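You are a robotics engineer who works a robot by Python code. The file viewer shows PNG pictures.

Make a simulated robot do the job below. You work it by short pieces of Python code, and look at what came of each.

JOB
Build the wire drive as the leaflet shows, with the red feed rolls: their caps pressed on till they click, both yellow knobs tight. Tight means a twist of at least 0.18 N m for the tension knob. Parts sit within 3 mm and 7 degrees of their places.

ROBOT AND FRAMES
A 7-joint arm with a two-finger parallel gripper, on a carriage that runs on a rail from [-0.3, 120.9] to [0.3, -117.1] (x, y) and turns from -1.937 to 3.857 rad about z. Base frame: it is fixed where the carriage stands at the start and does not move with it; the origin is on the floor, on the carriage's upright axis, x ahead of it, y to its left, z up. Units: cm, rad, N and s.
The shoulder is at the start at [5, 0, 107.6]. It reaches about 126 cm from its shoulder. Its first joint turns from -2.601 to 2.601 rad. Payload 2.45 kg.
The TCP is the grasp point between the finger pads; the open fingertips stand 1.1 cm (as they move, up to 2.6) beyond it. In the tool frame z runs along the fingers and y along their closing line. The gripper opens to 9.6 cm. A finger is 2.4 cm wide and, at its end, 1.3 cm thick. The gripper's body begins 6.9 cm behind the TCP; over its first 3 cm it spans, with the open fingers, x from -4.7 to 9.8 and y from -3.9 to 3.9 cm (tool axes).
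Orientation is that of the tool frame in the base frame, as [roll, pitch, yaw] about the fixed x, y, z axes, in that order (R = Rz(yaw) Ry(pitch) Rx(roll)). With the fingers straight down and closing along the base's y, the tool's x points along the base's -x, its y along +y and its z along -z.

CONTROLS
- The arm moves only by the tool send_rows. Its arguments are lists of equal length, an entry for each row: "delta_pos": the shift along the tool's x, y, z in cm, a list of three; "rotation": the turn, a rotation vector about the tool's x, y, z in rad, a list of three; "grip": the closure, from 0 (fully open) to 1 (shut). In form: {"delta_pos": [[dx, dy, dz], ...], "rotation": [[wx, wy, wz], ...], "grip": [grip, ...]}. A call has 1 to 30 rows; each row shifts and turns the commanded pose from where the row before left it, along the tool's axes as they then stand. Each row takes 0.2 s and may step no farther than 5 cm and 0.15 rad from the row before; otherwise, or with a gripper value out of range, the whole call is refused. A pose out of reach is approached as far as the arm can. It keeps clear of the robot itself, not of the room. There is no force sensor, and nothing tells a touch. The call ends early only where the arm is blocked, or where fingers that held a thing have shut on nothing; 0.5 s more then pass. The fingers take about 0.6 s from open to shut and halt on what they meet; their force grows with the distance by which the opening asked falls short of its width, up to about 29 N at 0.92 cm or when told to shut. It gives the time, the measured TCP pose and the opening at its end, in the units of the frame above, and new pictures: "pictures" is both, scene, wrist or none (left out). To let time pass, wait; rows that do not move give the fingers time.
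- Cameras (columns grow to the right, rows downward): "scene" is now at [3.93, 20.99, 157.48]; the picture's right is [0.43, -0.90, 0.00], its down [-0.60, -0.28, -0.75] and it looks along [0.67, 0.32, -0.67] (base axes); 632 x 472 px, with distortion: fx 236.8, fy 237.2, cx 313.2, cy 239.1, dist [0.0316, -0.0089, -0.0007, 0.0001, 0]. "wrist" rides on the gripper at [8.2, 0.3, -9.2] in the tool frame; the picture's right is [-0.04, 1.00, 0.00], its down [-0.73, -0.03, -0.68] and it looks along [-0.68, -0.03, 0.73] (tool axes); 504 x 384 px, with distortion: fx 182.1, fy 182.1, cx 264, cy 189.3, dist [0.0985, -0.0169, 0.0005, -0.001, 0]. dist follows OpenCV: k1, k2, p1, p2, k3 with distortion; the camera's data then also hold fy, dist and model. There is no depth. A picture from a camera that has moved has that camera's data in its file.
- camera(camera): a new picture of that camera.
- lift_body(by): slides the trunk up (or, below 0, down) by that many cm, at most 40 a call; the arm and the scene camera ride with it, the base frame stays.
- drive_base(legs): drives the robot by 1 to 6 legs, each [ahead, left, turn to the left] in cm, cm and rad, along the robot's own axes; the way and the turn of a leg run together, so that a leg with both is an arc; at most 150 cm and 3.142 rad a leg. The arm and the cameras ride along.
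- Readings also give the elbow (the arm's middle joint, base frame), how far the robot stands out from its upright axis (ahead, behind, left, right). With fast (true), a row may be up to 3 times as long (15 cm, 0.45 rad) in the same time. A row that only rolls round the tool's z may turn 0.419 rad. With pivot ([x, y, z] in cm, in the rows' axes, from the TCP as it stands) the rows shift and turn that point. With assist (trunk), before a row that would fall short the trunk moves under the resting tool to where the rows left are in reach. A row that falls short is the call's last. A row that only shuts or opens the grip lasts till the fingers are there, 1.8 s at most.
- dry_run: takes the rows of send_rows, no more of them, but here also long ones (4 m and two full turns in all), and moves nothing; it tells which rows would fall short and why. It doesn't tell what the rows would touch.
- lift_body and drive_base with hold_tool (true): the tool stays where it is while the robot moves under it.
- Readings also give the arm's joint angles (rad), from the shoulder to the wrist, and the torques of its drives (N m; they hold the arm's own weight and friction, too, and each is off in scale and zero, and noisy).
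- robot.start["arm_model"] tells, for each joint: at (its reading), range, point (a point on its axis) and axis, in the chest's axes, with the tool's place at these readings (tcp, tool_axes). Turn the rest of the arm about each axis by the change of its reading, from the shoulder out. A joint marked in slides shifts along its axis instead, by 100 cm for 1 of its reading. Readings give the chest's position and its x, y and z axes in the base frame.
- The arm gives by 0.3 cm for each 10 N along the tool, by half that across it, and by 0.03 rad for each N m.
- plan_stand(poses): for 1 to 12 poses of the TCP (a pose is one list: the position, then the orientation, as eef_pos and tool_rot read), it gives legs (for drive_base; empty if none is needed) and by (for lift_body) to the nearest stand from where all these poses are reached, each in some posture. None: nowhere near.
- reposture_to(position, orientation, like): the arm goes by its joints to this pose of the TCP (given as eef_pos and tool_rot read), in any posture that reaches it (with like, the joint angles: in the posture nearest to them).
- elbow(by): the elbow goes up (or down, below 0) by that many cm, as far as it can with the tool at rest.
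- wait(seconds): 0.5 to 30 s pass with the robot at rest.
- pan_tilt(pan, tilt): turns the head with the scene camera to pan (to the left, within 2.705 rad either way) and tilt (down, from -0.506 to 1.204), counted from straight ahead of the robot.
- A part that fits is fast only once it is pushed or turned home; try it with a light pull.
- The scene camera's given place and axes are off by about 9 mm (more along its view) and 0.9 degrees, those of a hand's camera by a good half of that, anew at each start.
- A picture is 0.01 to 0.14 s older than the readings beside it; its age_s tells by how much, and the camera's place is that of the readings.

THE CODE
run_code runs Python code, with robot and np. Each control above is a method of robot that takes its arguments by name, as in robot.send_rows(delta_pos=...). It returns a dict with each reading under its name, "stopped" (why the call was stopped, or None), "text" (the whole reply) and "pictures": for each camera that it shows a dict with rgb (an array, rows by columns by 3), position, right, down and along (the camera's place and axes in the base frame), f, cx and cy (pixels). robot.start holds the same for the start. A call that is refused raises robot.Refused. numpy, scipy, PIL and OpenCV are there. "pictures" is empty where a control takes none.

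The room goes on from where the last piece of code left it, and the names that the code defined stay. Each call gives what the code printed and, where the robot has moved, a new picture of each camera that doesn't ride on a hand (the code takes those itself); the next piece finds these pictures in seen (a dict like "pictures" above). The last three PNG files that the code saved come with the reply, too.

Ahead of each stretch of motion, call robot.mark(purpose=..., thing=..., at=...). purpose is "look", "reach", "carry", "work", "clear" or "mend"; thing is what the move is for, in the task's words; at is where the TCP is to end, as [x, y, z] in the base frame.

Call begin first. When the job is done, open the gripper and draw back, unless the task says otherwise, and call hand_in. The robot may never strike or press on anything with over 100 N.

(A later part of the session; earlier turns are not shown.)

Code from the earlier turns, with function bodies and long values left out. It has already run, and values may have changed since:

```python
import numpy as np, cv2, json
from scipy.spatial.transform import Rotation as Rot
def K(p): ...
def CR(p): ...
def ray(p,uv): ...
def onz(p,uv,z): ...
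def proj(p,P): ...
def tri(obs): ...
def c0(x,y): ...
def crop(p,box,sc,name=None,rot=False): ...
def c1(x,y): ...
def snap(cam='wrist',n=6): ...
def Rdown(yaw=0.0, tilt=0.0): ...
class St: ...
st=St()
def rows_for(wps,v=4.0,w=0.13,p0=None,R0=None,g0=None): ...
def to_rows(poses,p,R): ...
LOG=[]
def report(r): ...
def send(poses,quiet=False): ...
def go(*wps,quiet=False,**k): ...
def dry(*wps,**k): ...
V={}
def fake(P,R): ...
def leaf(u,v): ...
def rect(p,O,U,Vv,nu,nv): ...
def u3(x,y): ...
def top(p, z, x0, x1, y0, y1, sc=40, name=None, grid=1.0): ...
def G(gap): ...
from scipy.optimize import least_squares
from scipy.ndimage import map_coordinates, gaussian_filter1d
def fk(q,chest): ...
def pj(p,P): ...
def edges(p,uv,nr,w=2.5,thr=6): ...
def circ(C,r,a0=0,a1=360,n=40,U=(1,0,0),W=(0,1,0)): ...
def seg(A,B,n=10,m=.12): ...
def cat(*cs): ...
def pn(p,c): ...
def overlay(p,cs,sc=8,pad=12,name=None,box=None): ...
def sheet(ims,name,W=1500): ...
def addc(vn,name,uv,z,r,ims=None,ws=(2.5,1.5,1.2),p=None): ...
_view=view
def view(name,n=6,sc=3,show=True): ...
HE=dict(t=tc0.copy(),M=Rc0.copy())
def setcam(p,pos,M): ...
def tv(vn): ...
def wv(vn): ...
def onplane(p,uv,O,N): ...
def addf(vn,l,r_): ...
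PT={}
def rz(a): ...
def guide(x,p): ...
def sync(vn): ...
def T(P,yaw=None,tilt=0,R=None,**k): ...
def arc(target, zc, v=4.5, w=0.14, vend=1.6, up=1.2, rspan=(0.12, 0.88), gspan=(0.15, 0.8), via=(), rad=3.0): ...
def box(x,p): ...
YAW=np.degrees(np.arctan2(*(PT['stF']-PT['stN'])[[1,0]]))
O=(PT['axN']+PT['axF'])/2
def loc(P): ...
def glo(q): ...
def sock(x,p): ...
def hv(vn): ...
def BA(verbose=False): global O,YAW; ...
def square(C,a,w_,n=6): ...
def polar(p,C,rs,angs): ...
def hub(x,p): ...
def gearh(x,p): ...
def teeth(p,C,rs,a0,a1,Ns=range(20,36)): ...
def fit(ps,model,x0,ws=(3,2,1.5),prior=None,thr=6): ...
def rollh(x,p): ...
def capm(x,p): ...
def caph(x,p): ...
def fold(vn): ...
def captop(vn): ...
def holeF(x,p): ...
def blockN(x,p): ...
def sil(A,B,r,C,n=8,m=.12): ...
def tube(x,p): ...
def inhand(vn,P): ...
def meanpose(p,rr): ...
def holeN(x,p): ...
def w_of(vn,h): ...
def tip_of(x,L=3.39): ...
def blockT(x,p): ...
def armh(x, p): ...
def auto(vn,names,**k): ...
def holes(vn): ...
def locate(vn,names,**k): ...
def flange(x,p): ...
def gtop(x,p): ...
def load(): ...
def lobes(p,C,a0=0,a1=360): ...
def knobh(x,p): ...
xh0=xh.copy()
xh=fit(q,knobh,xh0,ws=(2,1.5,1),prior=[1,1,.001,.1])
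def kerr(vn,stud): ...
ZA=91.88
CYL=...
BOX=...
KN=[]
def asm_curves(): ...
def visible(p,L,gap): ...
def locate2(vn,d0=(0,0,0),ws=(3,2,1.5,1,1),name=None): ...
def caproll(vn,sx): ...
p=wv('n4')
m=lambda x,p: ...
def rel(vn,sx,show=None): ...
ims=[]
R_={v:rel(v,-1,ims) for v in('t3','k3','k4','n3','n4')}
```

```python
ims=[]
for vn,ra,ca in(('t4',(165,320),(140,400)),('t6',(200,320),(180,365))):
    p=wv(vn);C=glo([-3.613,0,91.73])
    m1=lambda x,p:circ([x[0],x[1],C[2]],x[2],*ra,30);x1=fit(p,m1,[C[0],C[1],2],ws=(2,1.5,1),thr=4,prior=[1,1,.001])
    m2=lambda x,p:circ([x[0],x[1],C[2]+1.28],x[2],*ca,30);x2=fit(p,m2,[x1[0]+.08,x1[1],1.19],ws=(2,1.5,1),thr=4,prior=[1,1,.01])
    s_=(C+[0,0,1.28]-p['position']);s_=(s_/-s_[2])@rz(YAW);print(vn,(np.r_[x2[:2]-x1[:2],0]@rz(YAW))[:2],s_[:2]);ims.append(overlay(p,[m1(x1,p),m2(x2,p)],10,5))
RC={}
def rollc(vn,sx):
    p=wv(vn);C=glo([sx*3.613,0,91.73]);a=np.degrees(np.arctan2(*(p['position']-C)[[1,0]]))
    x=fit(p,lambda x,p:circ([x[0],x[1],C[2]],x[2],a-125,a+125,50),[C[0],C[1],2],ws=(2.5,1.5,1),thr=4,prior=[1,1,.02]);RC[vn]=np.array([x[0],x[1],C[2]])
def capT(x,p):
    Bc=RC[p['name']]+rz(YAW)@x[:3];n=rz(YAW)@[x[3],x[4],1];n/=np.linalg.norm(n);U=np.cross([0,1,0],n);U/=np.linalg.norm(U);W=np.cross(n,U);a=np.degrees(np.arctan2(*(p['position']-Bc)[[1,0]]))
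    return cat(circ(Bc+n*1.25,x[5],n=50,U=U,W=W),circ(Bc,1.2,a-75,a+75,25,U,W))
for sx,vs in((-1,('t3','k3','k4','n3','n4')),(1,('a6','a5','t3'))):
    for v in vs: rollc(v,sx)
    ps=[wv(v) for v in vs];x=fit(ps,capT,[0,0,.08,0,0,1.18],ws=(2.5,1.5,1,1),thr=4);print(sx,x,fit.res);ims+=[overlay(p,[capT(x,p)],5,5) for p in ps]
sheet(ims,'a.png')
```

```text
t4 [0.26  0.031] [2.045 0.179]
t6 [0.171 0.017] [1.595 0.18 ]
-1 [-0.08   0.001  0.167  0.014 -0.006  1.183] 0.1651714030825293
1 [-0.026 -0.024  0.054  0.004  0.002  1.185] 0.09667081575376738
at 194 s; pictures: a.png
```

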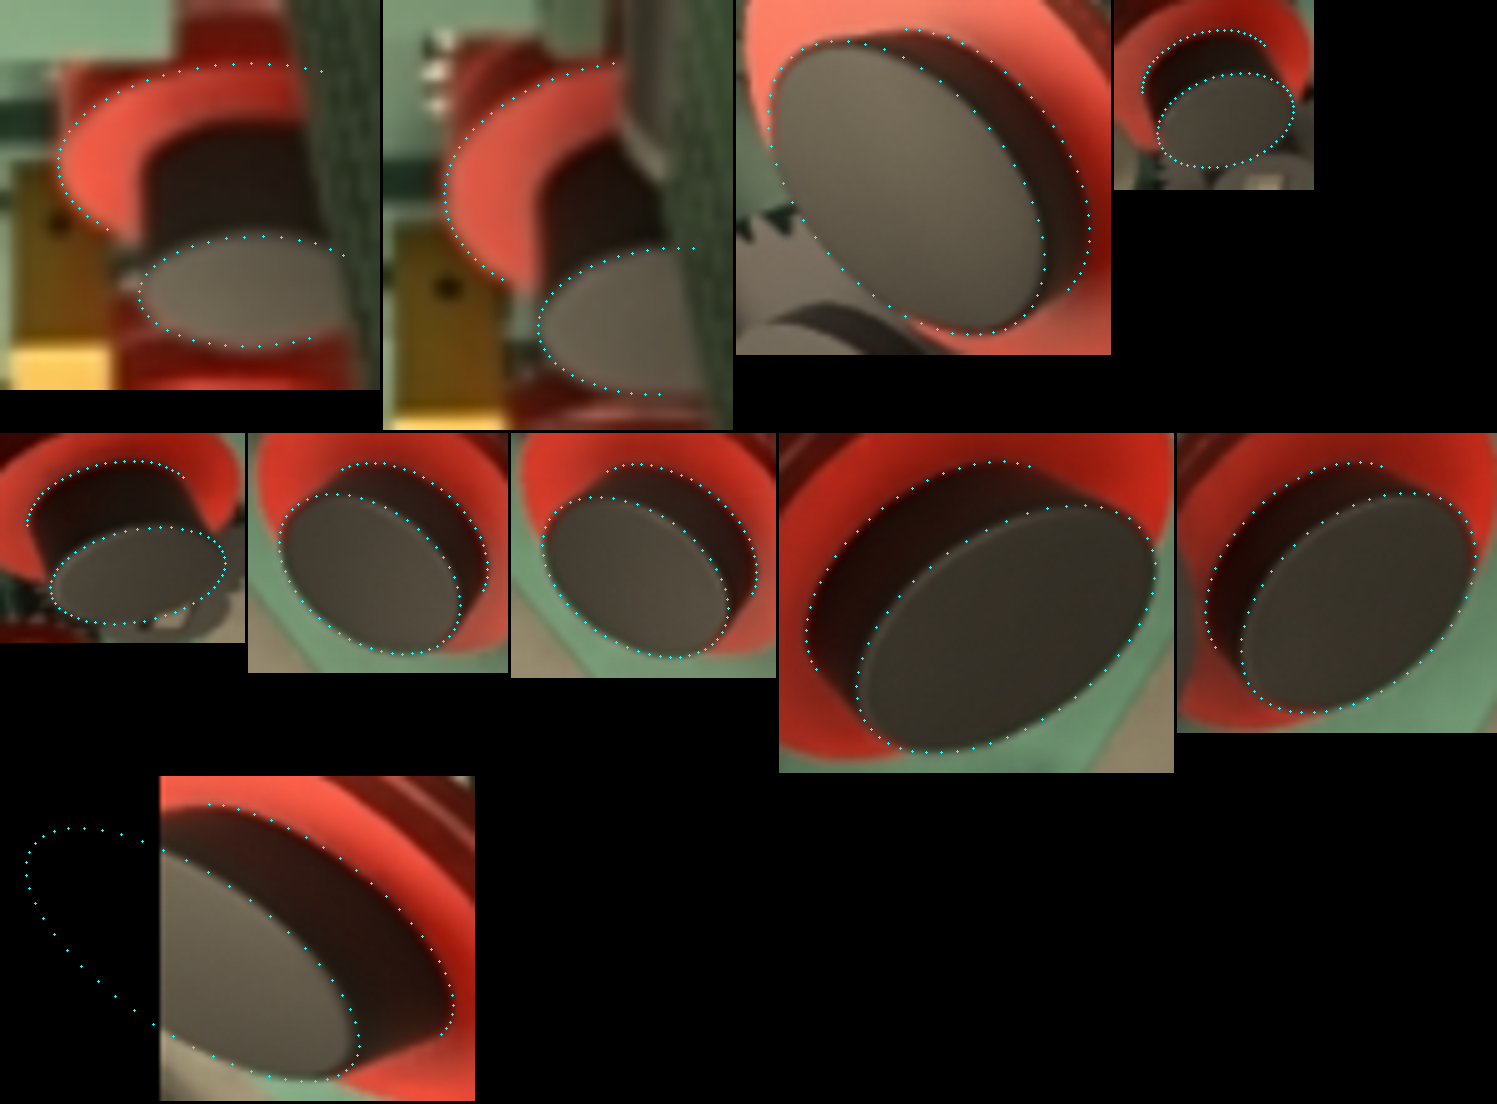

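```python
CYL[1]=(-3.68,0,91.7,93.15,1.19);PT['capN']=glo([-3.68,0,93.15]);BOX[3]=(.35,8.55,-7.66,-5.68,89.5,ZA);BOX[4]=(-8.5,-.29,-7.65,-5.67,89.5,ZA)
locate2('n4',(.15,-.15,0));e=kerr('n4','stN');fold('n4')
go(dict(p=st.p-e*[.8,.8,0]-[0,0,e[2]-.2],n=2))
p=view('n5',show=False);locate2('n5',(.15,-.15,0),name='a.png');e=kerr('n5','stN')
```

```text
n4 P [55.887 56.276 97.351] loc [-7.229 -6.898 97.105] d [ 0.149 -0.179  0.123] [ 0.066  0.067 -0.588] n 176 res 0.20
knob bottom - stud top [ 0.099 -0.205  0.385] tilt [2.098 0.829]
t 195.1 cmd [55.808 56.44  97.166] err [-0.178  0.1   -0.076] rot err [-0.     0.001  0.002] gap 2.65 stop None
   q [-0.318, 1.775, 0.042, 0.045, 0.0, -1.778, -2.74] tau [0.01, 21.77, 6.38, 9.9, -0.09, -0.12, 0.03]
  mean-cmd [-0.118  0.146 -0.108] [-0.434 -0.388  1.051]
n5 P [55.859 56.447 97.174] loc [-7.235 -6.725 96.927] d [ 0.169 -0.14   0.116] [ 0.082  0.01  -1.01 ] n 174 res 0.20
knob bottom - stud top [ 0.072 -0.036  0.208] tilt [1.721 1.181]
at 195 s; pictures: scene, a.png
```

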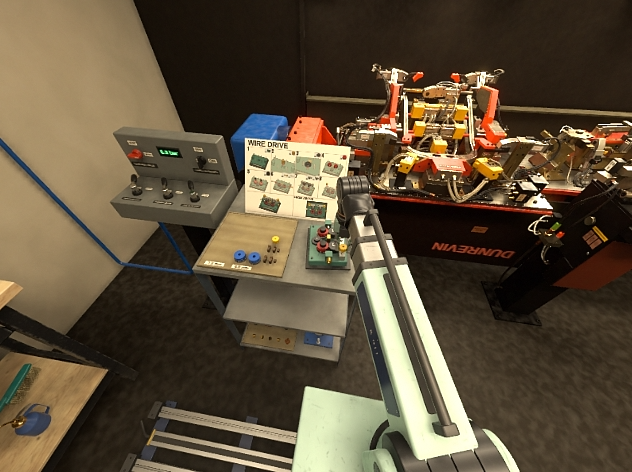

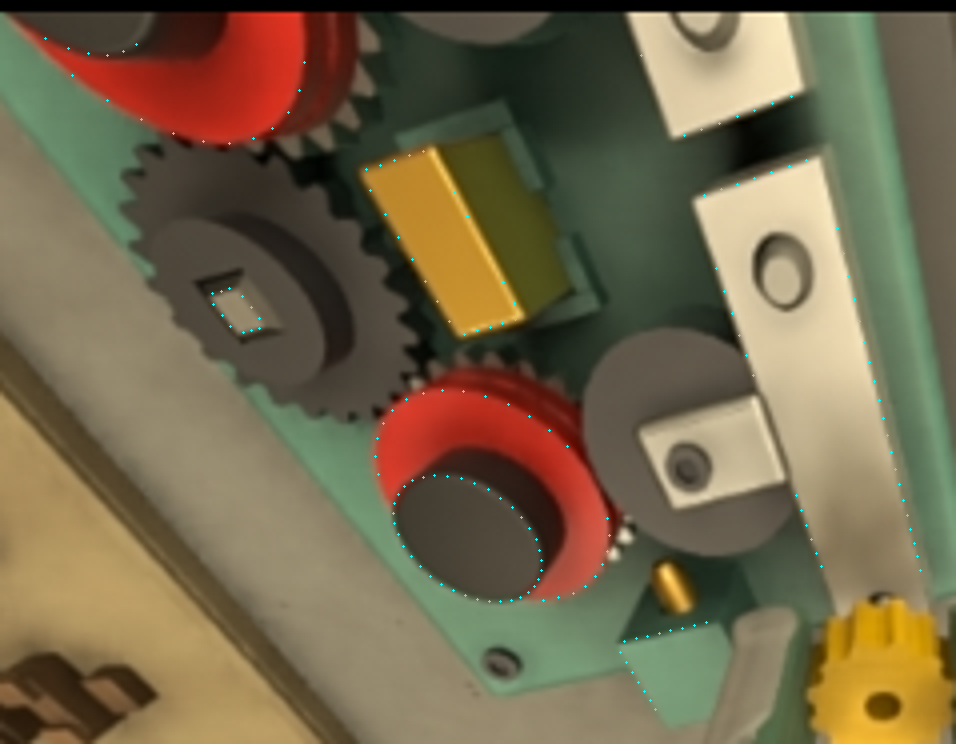

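```python
fold('n5');A=st.p-e*[.8,.8,0];tau0=np.array(st.r['joint torques'])
robot.mark(purpose='carry',thing='first yellow knob',at=[A[0],A[1],96.0])
go(dict(p=A+[0,0,-.08]),dict(p=A+[0,0,-.6],n=2))
for dz in(-1.0,-1.4,-1.8):
    if load()[1]<-2.2: break
    go(dict(p=A+[0,0,dz],n=2))
load()
p=view('n6',show=False);locate2('n6',(.15,-.15,0.1),name='a.png');e=kerr('n6','stN')
q=hv('n6');print(fit(q,knobh,xh0,ws=(2,1.5,1),prior=[1,1,.001,.1]));overlay(q,[knobh(xh,q)],7,40,'b.png');
```

```text
t 196.1 cmd [55.801 56.475 96.574] err [-0.101  0.045 -0.024] rot err [-0.     0.001  0.001] gap 2.65 stop None
   q [-0.318, 1.766, 0.04, 0.044, 0.0, -1.77, -2.74] tau [-0.35, 21.42, 8.0, 12.4, 0.03, 0.4, 0.02]
   dtau [-0.36 -0.35  1.62  2.5   0.12  0.52 -0.01]
t 196.8 cmd [55.801 56.475 96.174] err [-0.241 -0.065 -0.124] rot err [-0.002 -0.005  0.   ] gap 2.65 stop None
   q [-0.318, 1.759, 0.04, 0.044, -0.002, -1.756, -2.74] tau [-0.82, 21.36, 6.91, 10.96, -0.06, 0.37, 0.08]
   dtau [-0.83 -0.41  0.53  1.06  0.03  0.49  0.05]
t 197.5 cmd [55.801 56.475 95.774] err [-0.141  0.095 -0.024] rot err [-0.003 -0.004  0.002] gap 2.65 stop None
   q [-0.319, 1.752, 0.04, 0.042, -0.003, -1.752, -2.74] tau [-0.22, 19.16, 7.42, 11.56, 0.03, 0.66, -0.02]
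   dtau [-0.23 -2.61  1.04  1.66  0.12  0.78 -0.05]
   dtau [-0.23 -2.61  1.04  1.66  0.12  0.78 -0.05]
  mean-cmd [-0.211  0.1    0.002] [-1.852 -4.439  1.394]
n6 P [55.7   56.417 95.888] loc [-7.396 -6.735 95.641] d [ 0.11  -0.159  0.111] [-0.016  0.098 -1.417] n 170 res 0.26
knob bottom - stud top [-0.072 -0.072 -1.079] tilt [-2.62   3.052]
[ 0.09  -0.008 -1.415  0.325]
at 198 s; pictures: scene, a.png, b.png
```

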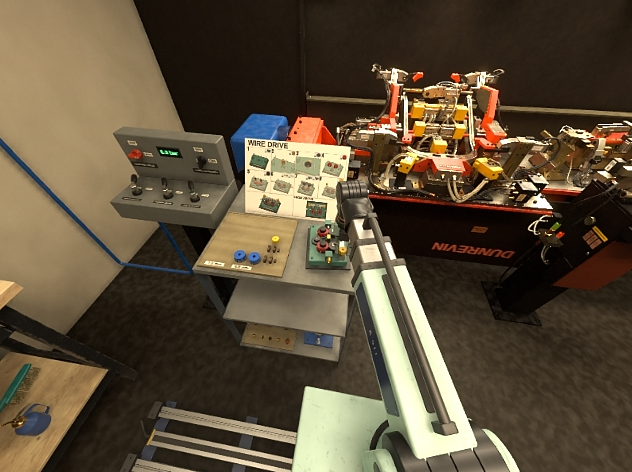

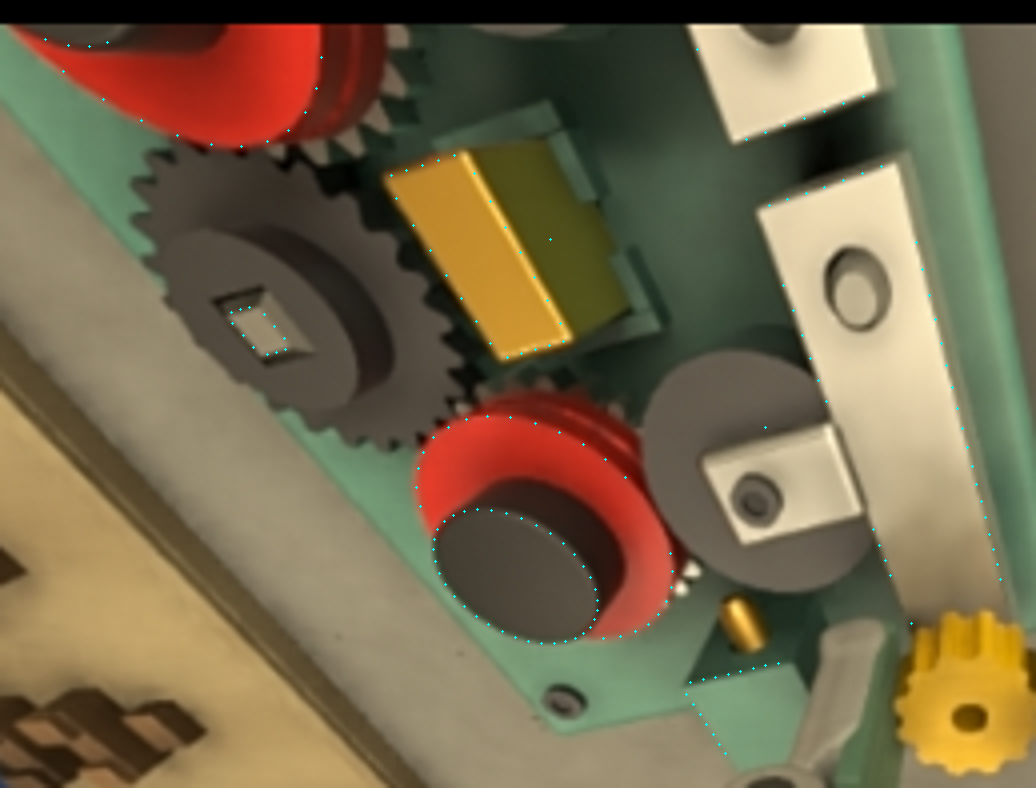

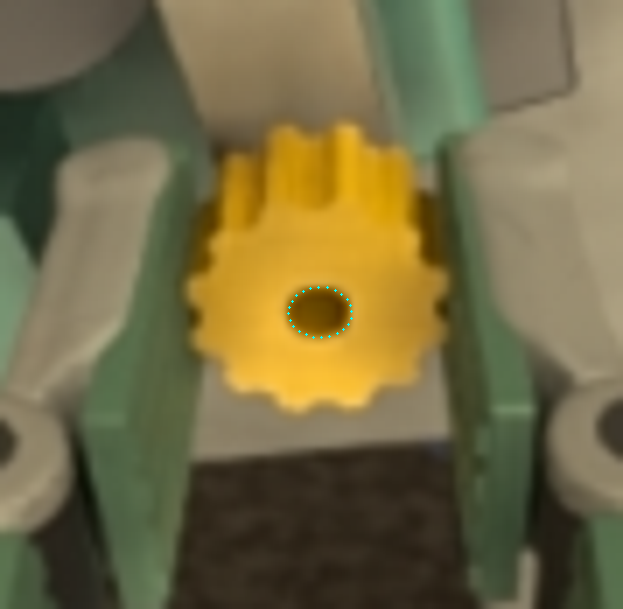

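```python
def turn(deg,dz=0.,step=14,dxy=(0,0),g=None):
    n=max(1,int(np.ceil(abs(deg)/step)));p0,R0=st.p.copy(),st.R;g=st.g if g is None else g
    return send([(p0+np.r_[dxy,dz]*i/n,R0*Rot.from_rotvec([0,0,np.radians(deg)*i/n]),g) for i in range(1,n+1)])
print('joint 7 zero',np.mean([l[3]['joint torques'][6] for l in LOG]),np.std([l[3]['joint torques'][6] for l in LOG]))
robot.mark(purpose='work',thing='first yellow knob',at=[55.7,56.45,95.6])
turn(90,-.04,dxy=(-.07,0),g=G(2.05));load()
p=view('n7',show=False);locate2('n7',(.1,-.1,0.05),name='a.png');e=kerr('n7','stN')
q=hv('n7');x=fit(q,knobh,xh0,ws=(2,1.5,1),prior=[1,1,.001,.1]);print(x,lobes(q,x[:3],-60,60))
```

```text
joint 7 zero 0.06264462809917357 0.04881688833636533
t 199.5 cmd [55.731 56.475 95.734] err [-0.051  0.115 -0.014] rot err [-0.003 -0.002  0.005] gap 2.65 stop None
   q [-0.319, 1.752, 0.04, 0.044, -0.005, -1.754, -1.173] tau [-0.76, 18.2, 5.2, 8.42, -0.15, -0.02, 0.16]
   dtau [-0.77 -3.57 -1.18 -1.48 -0.06  0.1   0.13]
  mean-cmd [-0.059  0.153  0.065] [-4.273 -2.287  4.185]
n7 P [55.617 56.442 95.8  ] loc [-7.475 -6.699 95.553] d [-0.055 -0.186  0.001] [ 0.554 -0.326  0.664] n 136 res 0.17
knob bottom - stud top [-0.068  0.046 -1.166] tilt [-0.909  4.901]
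[ 0.089 -0.013 -1.415  0.326] (np.float64(-14.5), np.float64(0.081), array([1.23, 1.32, 1.38]))
at 200 s; pictures: scene, a.png
```

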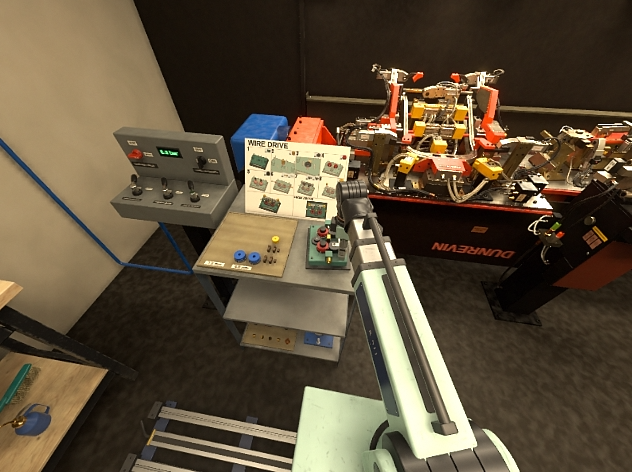

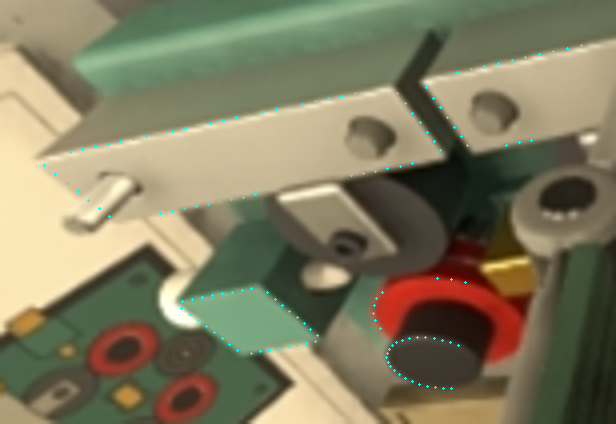

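```python
print({k:v for k,v in robot.camera(camera='wrist').items() if k!='pictures'})
def kcheck(vn):
    p=_view(vn,4,show=False);meanpose(p,st.r);q=hv(vn);x=fit(q,knobh,xh,ws=(2.5,1.5,1),prior=[1,1,.001,.1]);ph=lobes(q,x[:3],-60,60)[0]
    print('   knob',x[:2],'lobe phase',ph,'z',round(p['P0'][2],2),'twist %.2f'%(st.r['joint torques'][6]-.06),'q7',st.r['joint angles'][6]);return ph
ph0=-14.5
for i,a in enumerate((90,50,45,45)):
    turn(a,-.15*a/360);ph=kcheck('n8%d'%i)
    if st.r['joint torques'][6]-.06>.2 or abs((ph-ph0+15)%30-15)>3: break
crop(V['n8%d'%i],(130,60,400,260),4,'a.png');
```

```text
{'stopped': None, 'text': 'taken', 'taken': ''}
t 201.5 cmd [55.731 56.475 95.697] err [-0.111  0.045  0.003] rot err [-0.003 -0.     0.006] gap 2.65 stop None
   q [-0.318, 1.751, 0.04, 0.044, -0.003, -1.754, 0.394] tau [-0.35, 18.7, 7.15, 11.88, -0.1, 0.58, 0.15]
   knob [ 0.097 -0.02 ] lobe phase -4.3 z 95.77 twist 0.09 q7 0.394
at 202 s; pictures: scene, a.png
```

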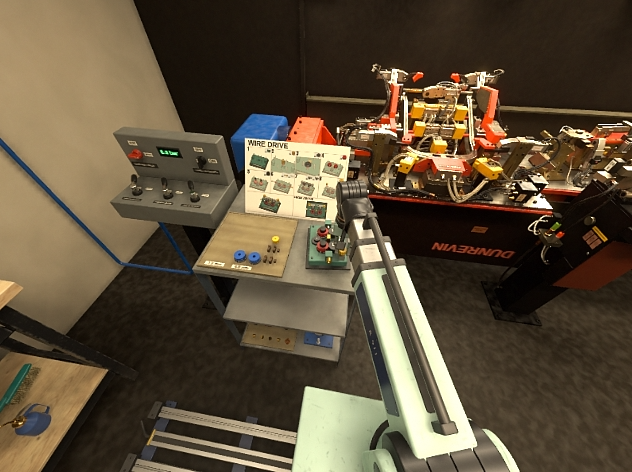

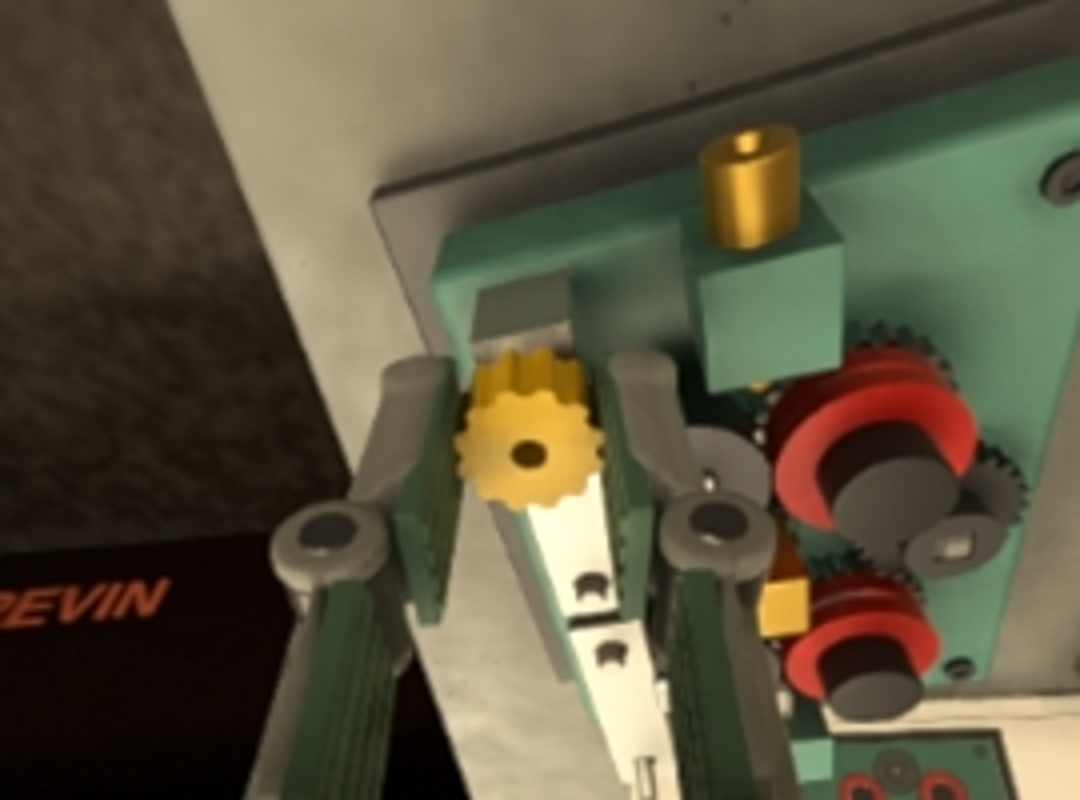

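```python
def lobes(p,C,a0=0,a1=360):
    an=np.arange(a0,a1,1.);pr=polar(p,C,np.arange(1.24,1.4,.02),an);v=((pr[...,0]-pr[...,2])/(pr[...,0]+20)).mean(0);v=v-gaussian_filter1d(v,15)
    z=(v*np.hanning(len(v))*np.exp(12j*np.radians(an))).mean();return round(np.degrees(np.angle(z))/12,1),round(4*abs(z),3)
for v in('n2','n6','n7','n80'): print(v,lobes(hv(v),fit(hv(v),knobh,xh,ws=(2,1),prior=[1,1,.001,.1])[:3],-60,60))
locate2('n80');kerr('n80','stN')
for i,a in enumerate((50,45,45)):
    turn(a,-.15*a/360,dxy=(-.03,0) if i==0 else (0,0));ph=kcheck('n9%d'%i)
    if st.r['joint torques'][6]-.06>.2 or abs((ph-ph0+15)%30-15)>4: break
crop(V['n9%d'%i],(0,0,504,300),3,'a.png');
```

```text
n2 (np.float64(-14.8), np.float64(0.077))
n6 (np.float64(-14.5), np.float64(0.046))
n7 (np.float64(-3.2), np.float64(0.025))
n80 (np.float64(-14.3), np.float64(0.089))
n80 P [55.641 56.517 95.74 ] loc [-7.442 -6.627 95.493] d [-0.054 -0.002 -0.033] [ 0.01  -0.916  0.272] n 143 res 0.19
knob bottom - stud top [ 0.047  0.03  -1.227] tilt [1.26  4.425]
t 202.9 cmd [55.701 56.475 95.676] err [-0.091  0.035  0.004] rot err [-0.005 -0.004  0.004] gap 2.65 stop None
   q [-0.319, 1.751, 0.04, 0.042, -0.007, -1.752, 1.272] tau [-0.92, 18.29, 5.82, 9.02, 0.16, 0.16, 0.15]
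   knob [ 0.101 -0.017] lobe phase 0.1 z 95.75 twist 0.09 q7 1.272
at 203 s; pictures: scene, a.png
```

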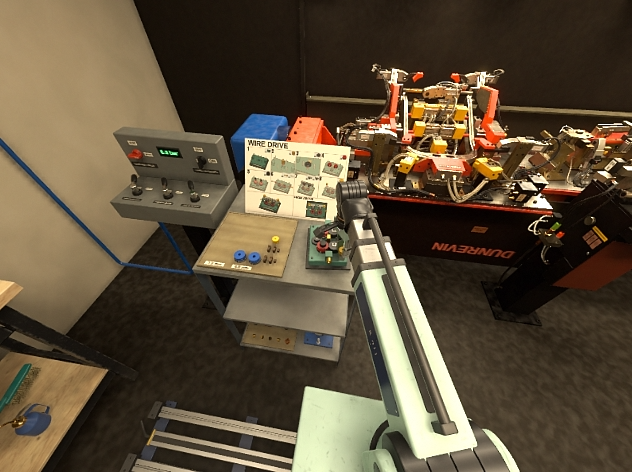

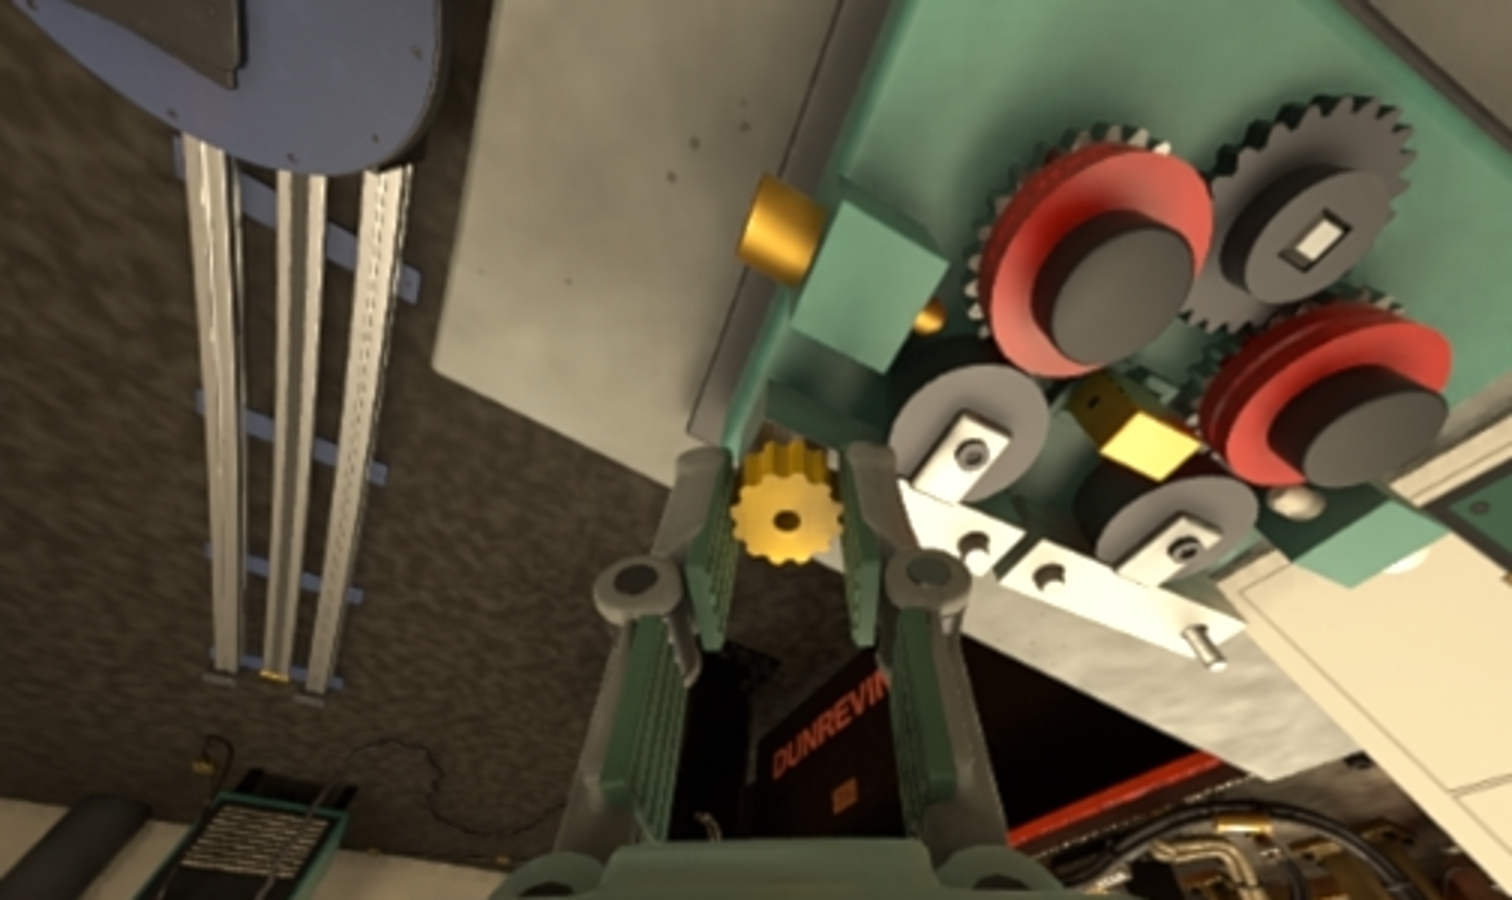

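```python
def lobes(p,C,a0=0,a1=0):
    an=np.arange(120,240,1.);v=polar(p,C,np.arange(1.24,1.4,.02),an)[...,1].mean(0);v=v-gaussian_filter1d(v,15)
    z=(v*np.hanning(len(v))*np.exp(12j*np.radians(an))).mean();return round(np.degrees(np.angle(z))/12,1),round(4*abs(z),1)
print([lobes(hv(v),fit(hv(v),knobh,xh,ws=(2,1),prior=[1,1,.001,.1])[:3]) for v in('n2','n6','n7','n80','n90')])
locate2('n90');kerr('n90','stN')
for sx,vs in((-1,('t3','k3','k4','n4','n80','n90')),(1,('a6','a5','t3','n90','n80'))):
    for v in vs: rollc(v,sx)
    x=fit([wv(v) for v in vs],capT,[0,0,.08,0,0,1.18],ws=(2.5,1.5,1,1),thr=4);print(sx,x,fit.res)
for i,a in enumerate((45,45)):
    turn(a,-.15*a/360);ph=kcheck('n10%d'%i)
    if st.r['joint torques'][6]-.06>.2 or abs((ph-ph0+15)%30-15)>4: break
crop(V['n10%d'%i],(0,0,504,300),3,'a.png');
```

```text
[(np.float64(-14.4), np.float64(24.0)), (np.float64(11.6), np.float64(12.0)), (np.float64(-12.8), np.float64(18.4)), (np.float64(-14.2), np.float64(31.7)), (np.float64(-13.9), np.float64(31.0))]
n90 P [55.644 56.525 95.699] loc [-7.438 -6.62  95.452] d [ 0.038  0.007 -0.051] [-0.196 -1.853 -0.234] n 281 res 0.24
knob bottom - stud top [ 0.032 -0.041 -1.267] tilt [-2.548  5.755]
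-1 [-0.075 -0.003  0.171  0.009 -0.008  1.183] 0.16989032249168398
1 [-0.025 -0.024  0.058  0.003  0.001  1.183] 0.12876339511821103
t 204.3 cmd [55.701 56.475 95.657] err [-0.101  0.025  0.013] rot err [-0.003  0.001  0.004] gap 2.65 stop None
   q [-0.319, 1.751, 0.04, 0.042, -0.005, -1.754, 2.058] tau [-0.49, 17.91, 3.62, 5.11, 0.1, -0.43, 0.13]
   knob [ 0.102 -0.016] lobe phase -14.6 z 95.76 twist 0.07 q7 2.058
t 205.7 cmd [55.701 56.475 95.639] err [-0.121  0.035  0.011] rot err [-0.002 -0.005  0.005] gap 2.65 stop None
   q [-0.319, 1.751, 0.04, 0.042, -0.005, -1.749, 2.843] tau [-0.35, 17.88, 5.7, 8.78, 0.08, 0.08, 0.13]
   knob [ 0.102 -0.014] lobe phase 13.0 z 95.75 twist 0.07 q7 2.843
at 206 s; pictures: scene, a.png
```

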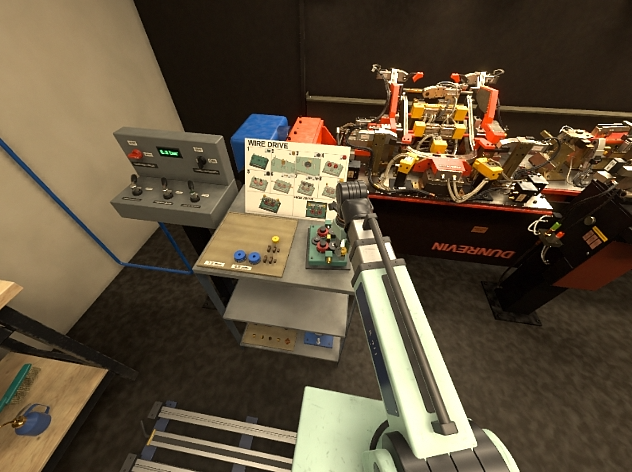

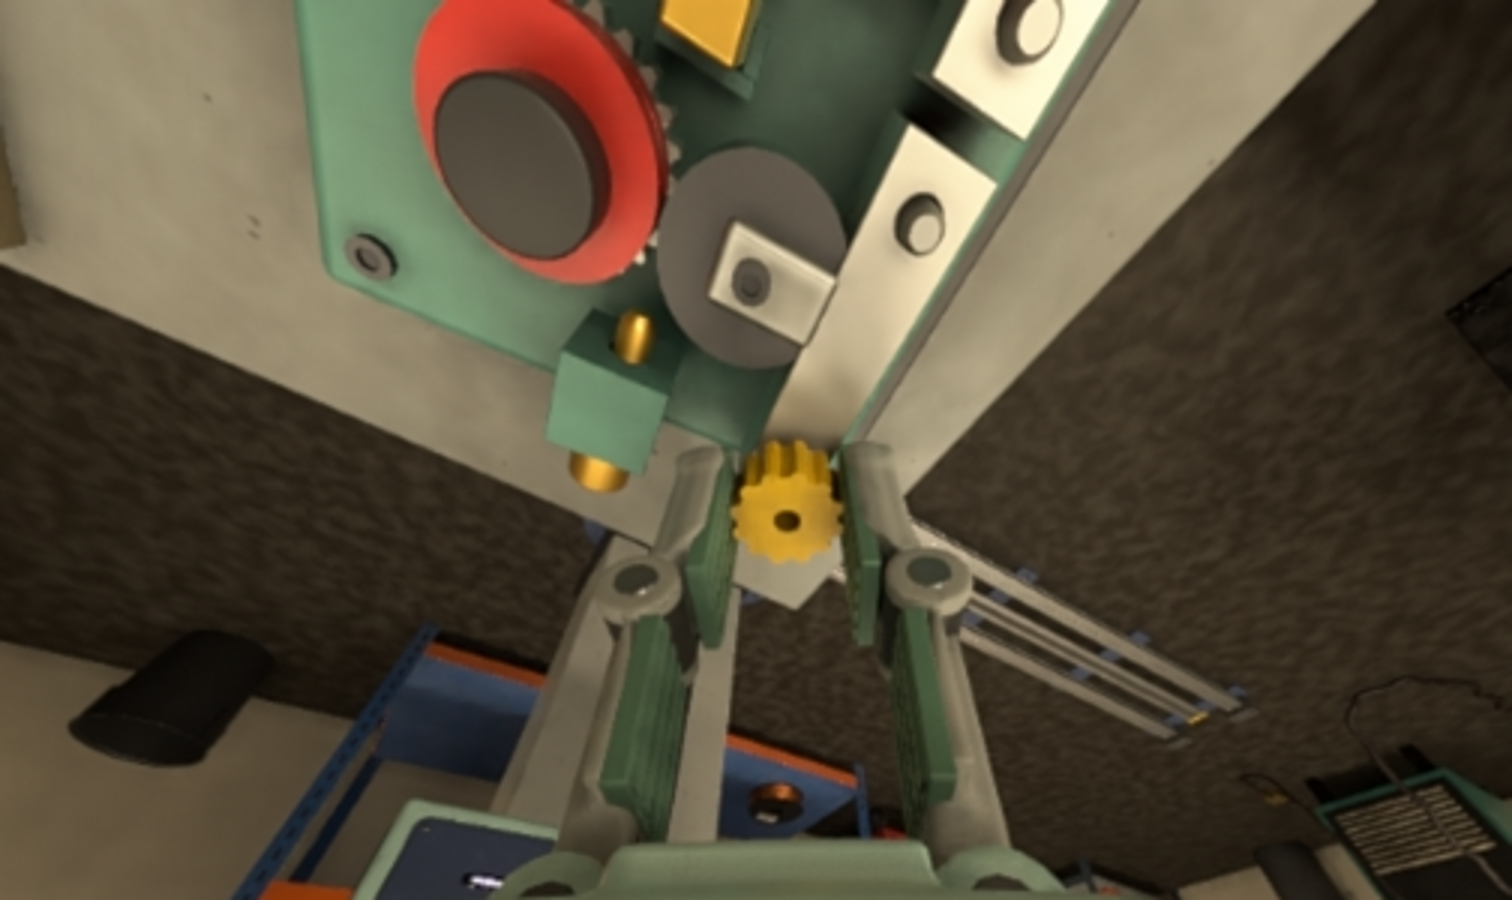

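```python
locate2('n101',(.12,-.05,.05));e=kerr('n101','stN')
robot.mark(purpose='work',thing='first yellow knob',at=[55.7,56.45,95.6])
go(dict(p=st.p+[0,0,.1]),dict(g=G(3.6)),quiet=True)
turn(-330,step=23.6)
p=view('n11',show=False);locate2('n11',(.15,-.15,.1))
q=wv('n11');x=fit(q,lambda x,p:circ(x[:3],x[3],n=24),[*PT['stN'][:2],94.35,.324],ws=(3,1.5,1),prior=[.001,1,1,.1]);print('knob top',loc(x[:3]),'in hand',inhand('n11',x[:3]),lobes(hv('n11'),inhand('n11',x[:3])))
crop(p,(180,90,350,240),6,'a.png');
```

```text
n101 P [55.673 56.49  95.749] loc [-7.413 -6.659 95.502] d [ 0.06  -0.054 -0.004] [-0.908 -0.481 -0.173] n 140 res 0.30
knob bottom - stud top [-0.068 -0.064 -1.217] tilt [-4.426  3.971]
t 210.0 cmd [55.701 56.475 95.739] err [-0.151  0.195 -0.189] rot err [ 0.001 -0.004 -0.   ] gap 3.62 stop None
   q [-0.319, 1.749, 0.04, 0.042, -0.002, -1.745, -2.913] tau [-0.49, 22.22, 5.62, 8.79, -0.14, -0.15, 0.02]
  mean-cmd [-0.071  0.188 -0.157] [ 1.109 -5.65  -0.545]
n11 P [55.692 56.518 95.617] loc [-7.391 -6.633 95.37 ] d [ 0.062 -0.146  0.035] [-0.417 -0.132 -1.364] n 151 res 0.27
knob top [-7.409 -6.714 94.214] in hand [ 0.019  0.08  -1.155] (np.float64(13.2), np.float64(22.0))
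at 210 s; pictures: scene, a.png
```

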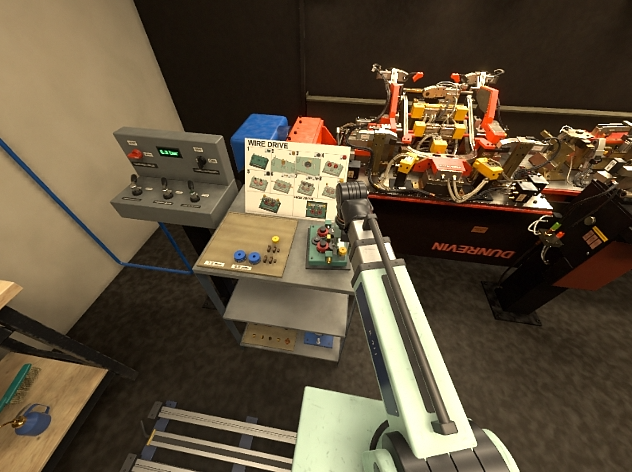

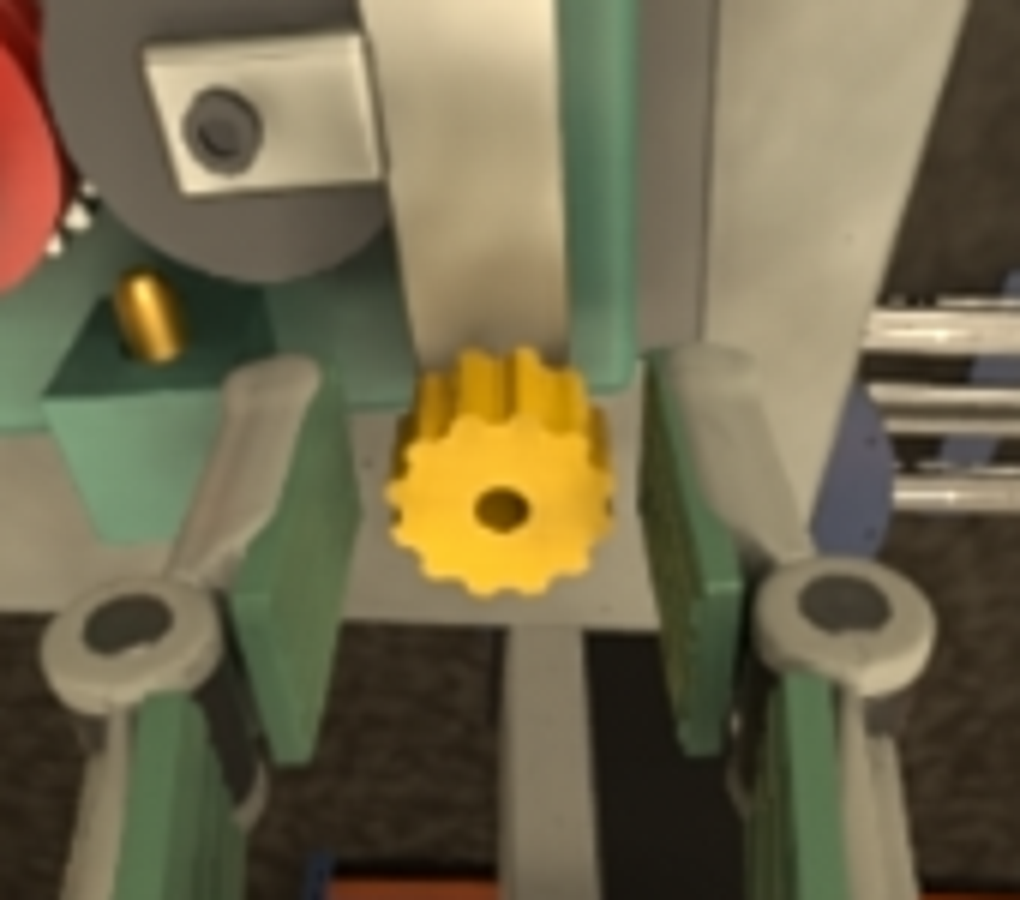

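```python
go(dict(p=st.p+[0,-.05,0.03]),dict(g=G(2.05)))
tau0=np.array(st.r['joint torques']);A=st.p.copy()
p=view('n12',show=False);locate2('n12',(.1,-.15,.05))
go(dict(p=A+[0,0,.25],n=2));load()
p=view('n13',show=False);locate2('n13',(.1,-.15,.05))
for v in('n12','n13'): print(fit(hv(v),knobh,[.06,0,-1.25,.324],ws=(2.5,1.5,1),prior=[.001,1,1,.1]))
```

```text
t 210.9 cmd [55.701 56.425 95.769] err [-0.111  0.085 -0.069] rot err [-0.001 -0.004  0.002] gap 2.66 stop None
   q [-0.318, 1.751, 0.04, 0.042, -0.003, -1.749, -2.915] tau [0.01, 21.52, 5.4, 9.59, -0.04, -0.21, 0.05]
  mean-cmd [-0.058  0.102 -0.085] [-0.812 -5.629  1.142]
n12 P [55.705 56.438 95.727] loc [-7.388 -6.714 95.48 ] d [ 0.063 -0.089  0.043] [-0.278 -0.28  -0.81 ] n 156 res 0.26
t 211.5 cmd [55.701 56.425 96.019] err [-0.111  0.075 -0.319] rot err [ 0.001 -0.004  0.002] gap 2.66 stop None
   q [-0.318, 1.751, 0.04, 0.042, -0.002, -1.747, -2.915] tau [0.09, 25.03, 4.0, 6.24, -0.28, -0.81, 0.02]
   dtau [ 0.08  3.51 -1.4  -3.35 -0.24 -0.6  -0.03]
  mean-cmd [-0.054  0.117 -0.351] [ 0.917 -6.062  1.241]
n13 P [55.705 56.434 95.725] loc [-7.389 -6.718 95.478] d [ 0.058 -0.109  0.057] [-0.344 -0.217 -1.035] n 155 res 0.24
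[ 0.06  -0.012 -1.299  0.323]
[ 0.06  -0.013 -1.298  0.323]
at 212 s; pictures: scene
```

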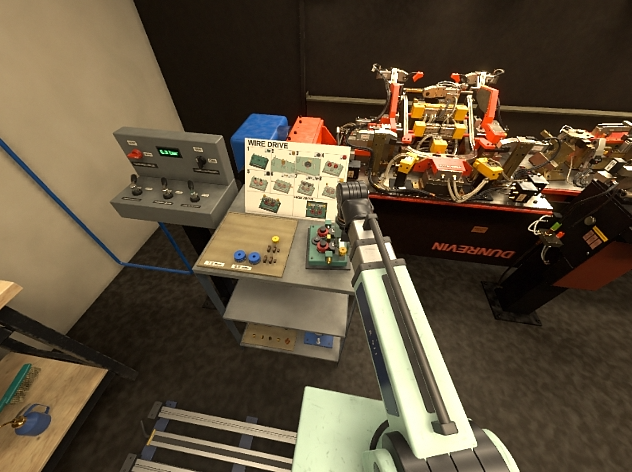

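```python
xh=np.array([.06,-.012,-1.3,.323]);ph0=lobes(hv('n13'),xh[:3])[0];print(ph0);ph0=-15
for i,a in enumerate((55,)*6):
    turn(a,-.1*a/360-(.3 if i==0 else 0));ph=kcheck('n14%d'%i)
    if st.r['joint torques'][6]-.06>.19 or abs((ph-ph0+15)%30-15)>5: break
crop(V['n14%d'%i],(180,90,350,240),6,'a.png');
```

```text
13.0
t 212.9 cmd [55.701 56.425 95.703] err [-0.111  0.095 -0.023] rot err [-0.003 -0.006  0.003] gap 2.66 stop None
   q [-0.319, 1.751, 0.04, 0.042, -0.005, -1.747, -1.958] tau [-0.57, 19.87, 3.24, 4.04, 0.02, -0.81, 0.15]
   knob [ 0.058 -0.015] lobe phase -12.9 z 95.69 twist 0.09 q7 -1.958
t 214.4 cmd [55.701 56.425 95.688] err [-0.101  0.095 -0.028] rot err [-0.004 -0.003  0.007] gap 2.66 stop None
   q [-0.319, 1.751, 0.04, 0.042, -0.003, -1.749, -0.998] tau [-0.39, 21.05, 3.44, 4.54, -0.67, -0.92, 0.14]
   knob [ 0.061 -0.018] lobe phase -12.4 z 95.67 twist 0.08 q7 -0.998
t 215.9 cmd [55.701 56.425 95.673] err [-0.081  0.085 -0.023] rot err [-0.002 -0.003  0.006] gap 2.66 stop None
   q [-0.318, 1.749, 0.04, 0.042, -0.003, -1.749, -0.04] tau [-0.64, 21.93, 5.28, 8.29, -0.13, -0.26, 0.13]
   knob [ 0.064 -0.017] lobe phase -13.6 z 95.67 twist 0.07 q7 -0.04
t 217.3 cmd [55.701 56.425 95.657] err [-0.041  0.165 -0.187] rot err [-0.002 -0.    -0.001] gap 2.66 stop None
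   q [-0.318, 1.749, 0.04, 0.042, -0.003, -1.751, 0.927] tau [-1.0, 21.38, 4.09, 6.06, -0.07, -0.99, 0.15]
   knob [ 0.064 -0.015] lobe phase -14.0 z 95.6 twist 0.09 q7 0.927
t 218.7 cmd [55.701 56.425 95.642] err [-0.061  0.165 -0.192] rot err [ 0.    -0.006  0.   ] gap 2.66 stop None
   q [-0.318, 1.749, 0.04, 0.042, -0.003, -1.747, 1.887] tau [-0.69, 21.15, 3.42, 4.9, 0.05, -0.99, 0.11]
   knob [ 0.072 -0.01 ] lobe phase -13.9 z 95.56 twist 0.05 q7 1.887
t 220.1 cmd [55.701 56.425 95.627] err [-0.061  0.165 -0.197] rot err [-0.001 -0.002  0.004] gap 2.66 stop None
   q [-0.318, 1.749, 0.04, 0.042, -0.002, -1.749, 2.841] tau [-0.25, 21.98, 5.82, 9.05, -0.24, -0.27, 0.12]
   knob [ 0.074 -0.013] lobe phase 13.4 z 95.58 twist 0.06 q7 2.841
at 220 s; pictures: scene, a.png
```

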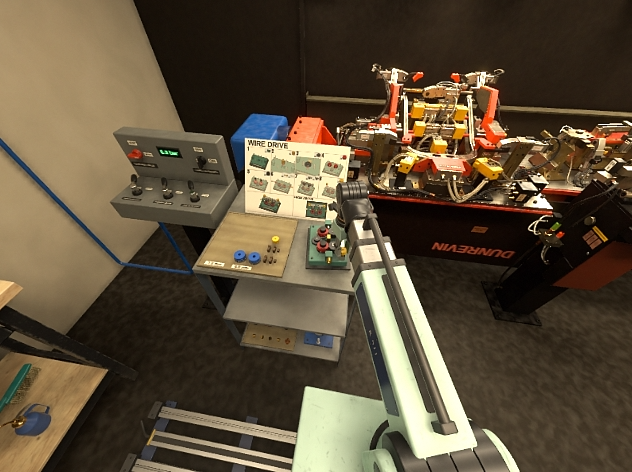

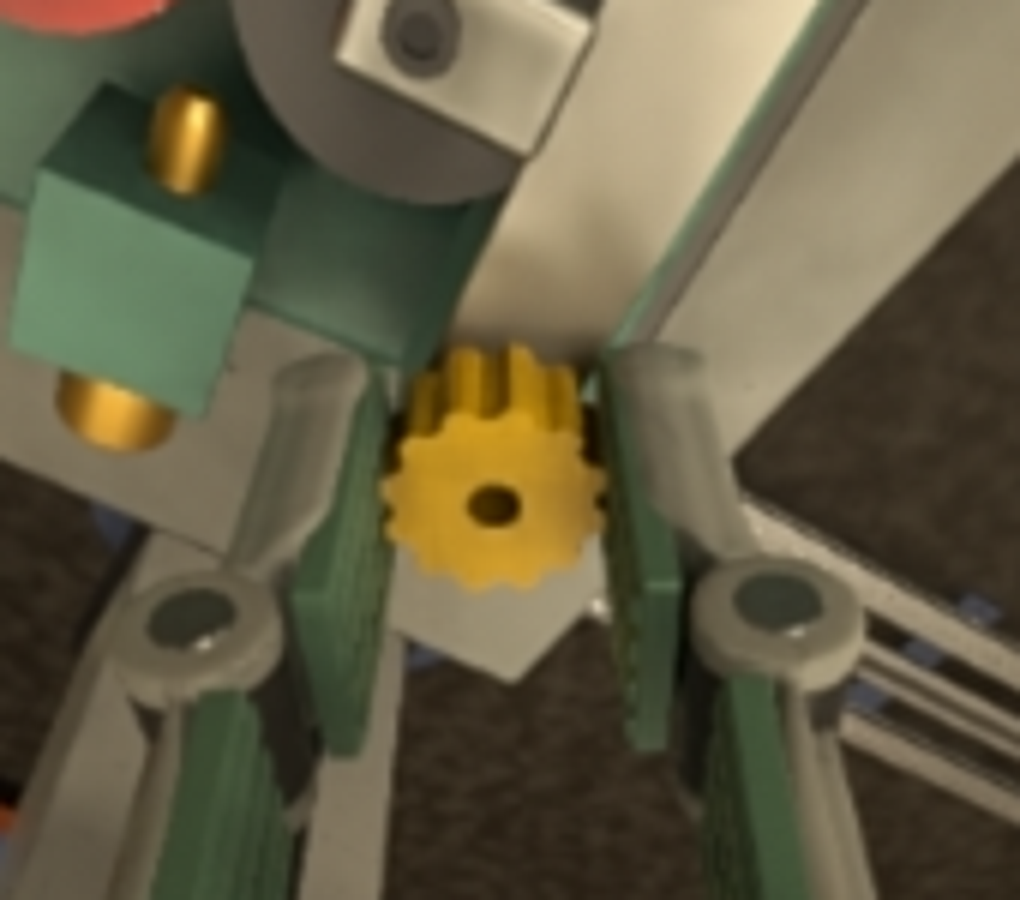

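```python
print(st.p, st.g, st.r['text'][:1500])
kcheck('kc_a')
```

```text
[55.701 56.425 95.627] 0.7864583333333334 time_s: 220.1
eef_pos: [55.64, 56.59, 95.43]
tool_rot: [3.14, 0.001, 0.615]
finger_gap: 2.66
joint angles: [-0.318, 1.749, 0.04, 0.042, -0.002, -1.749, 2.841]
joint torques: [-0.25, 21.98, 5.82, 9.05, -0.24, -0.27, 0.12]
elbow: [46.41, 53.5, 115.31]
joints allow a turn about the tool's z of: [0.175, -5.76]
trunk travel left (down, up): [-58.1, 12.9]
robot x, y, heading: [0.21, 40.25, 0.0]
stands out: [65.3, 26.7, 101.9, 178.2]
chest position: [-0.16, 40.09, 107.69]
chest axes: [[1.0, -0.0026, 0.0], [0.0026, 1.0, 0.0], [0.0, 0.0, 1.0]]
head pan, tilt: [0.148, 0.848]
   knob [ 0.074 -0.013] lobe phase 13.3 z 95.58 twist 0.06 q7 2.841
at 220 s; pictures: none, as the robot has not moved
```

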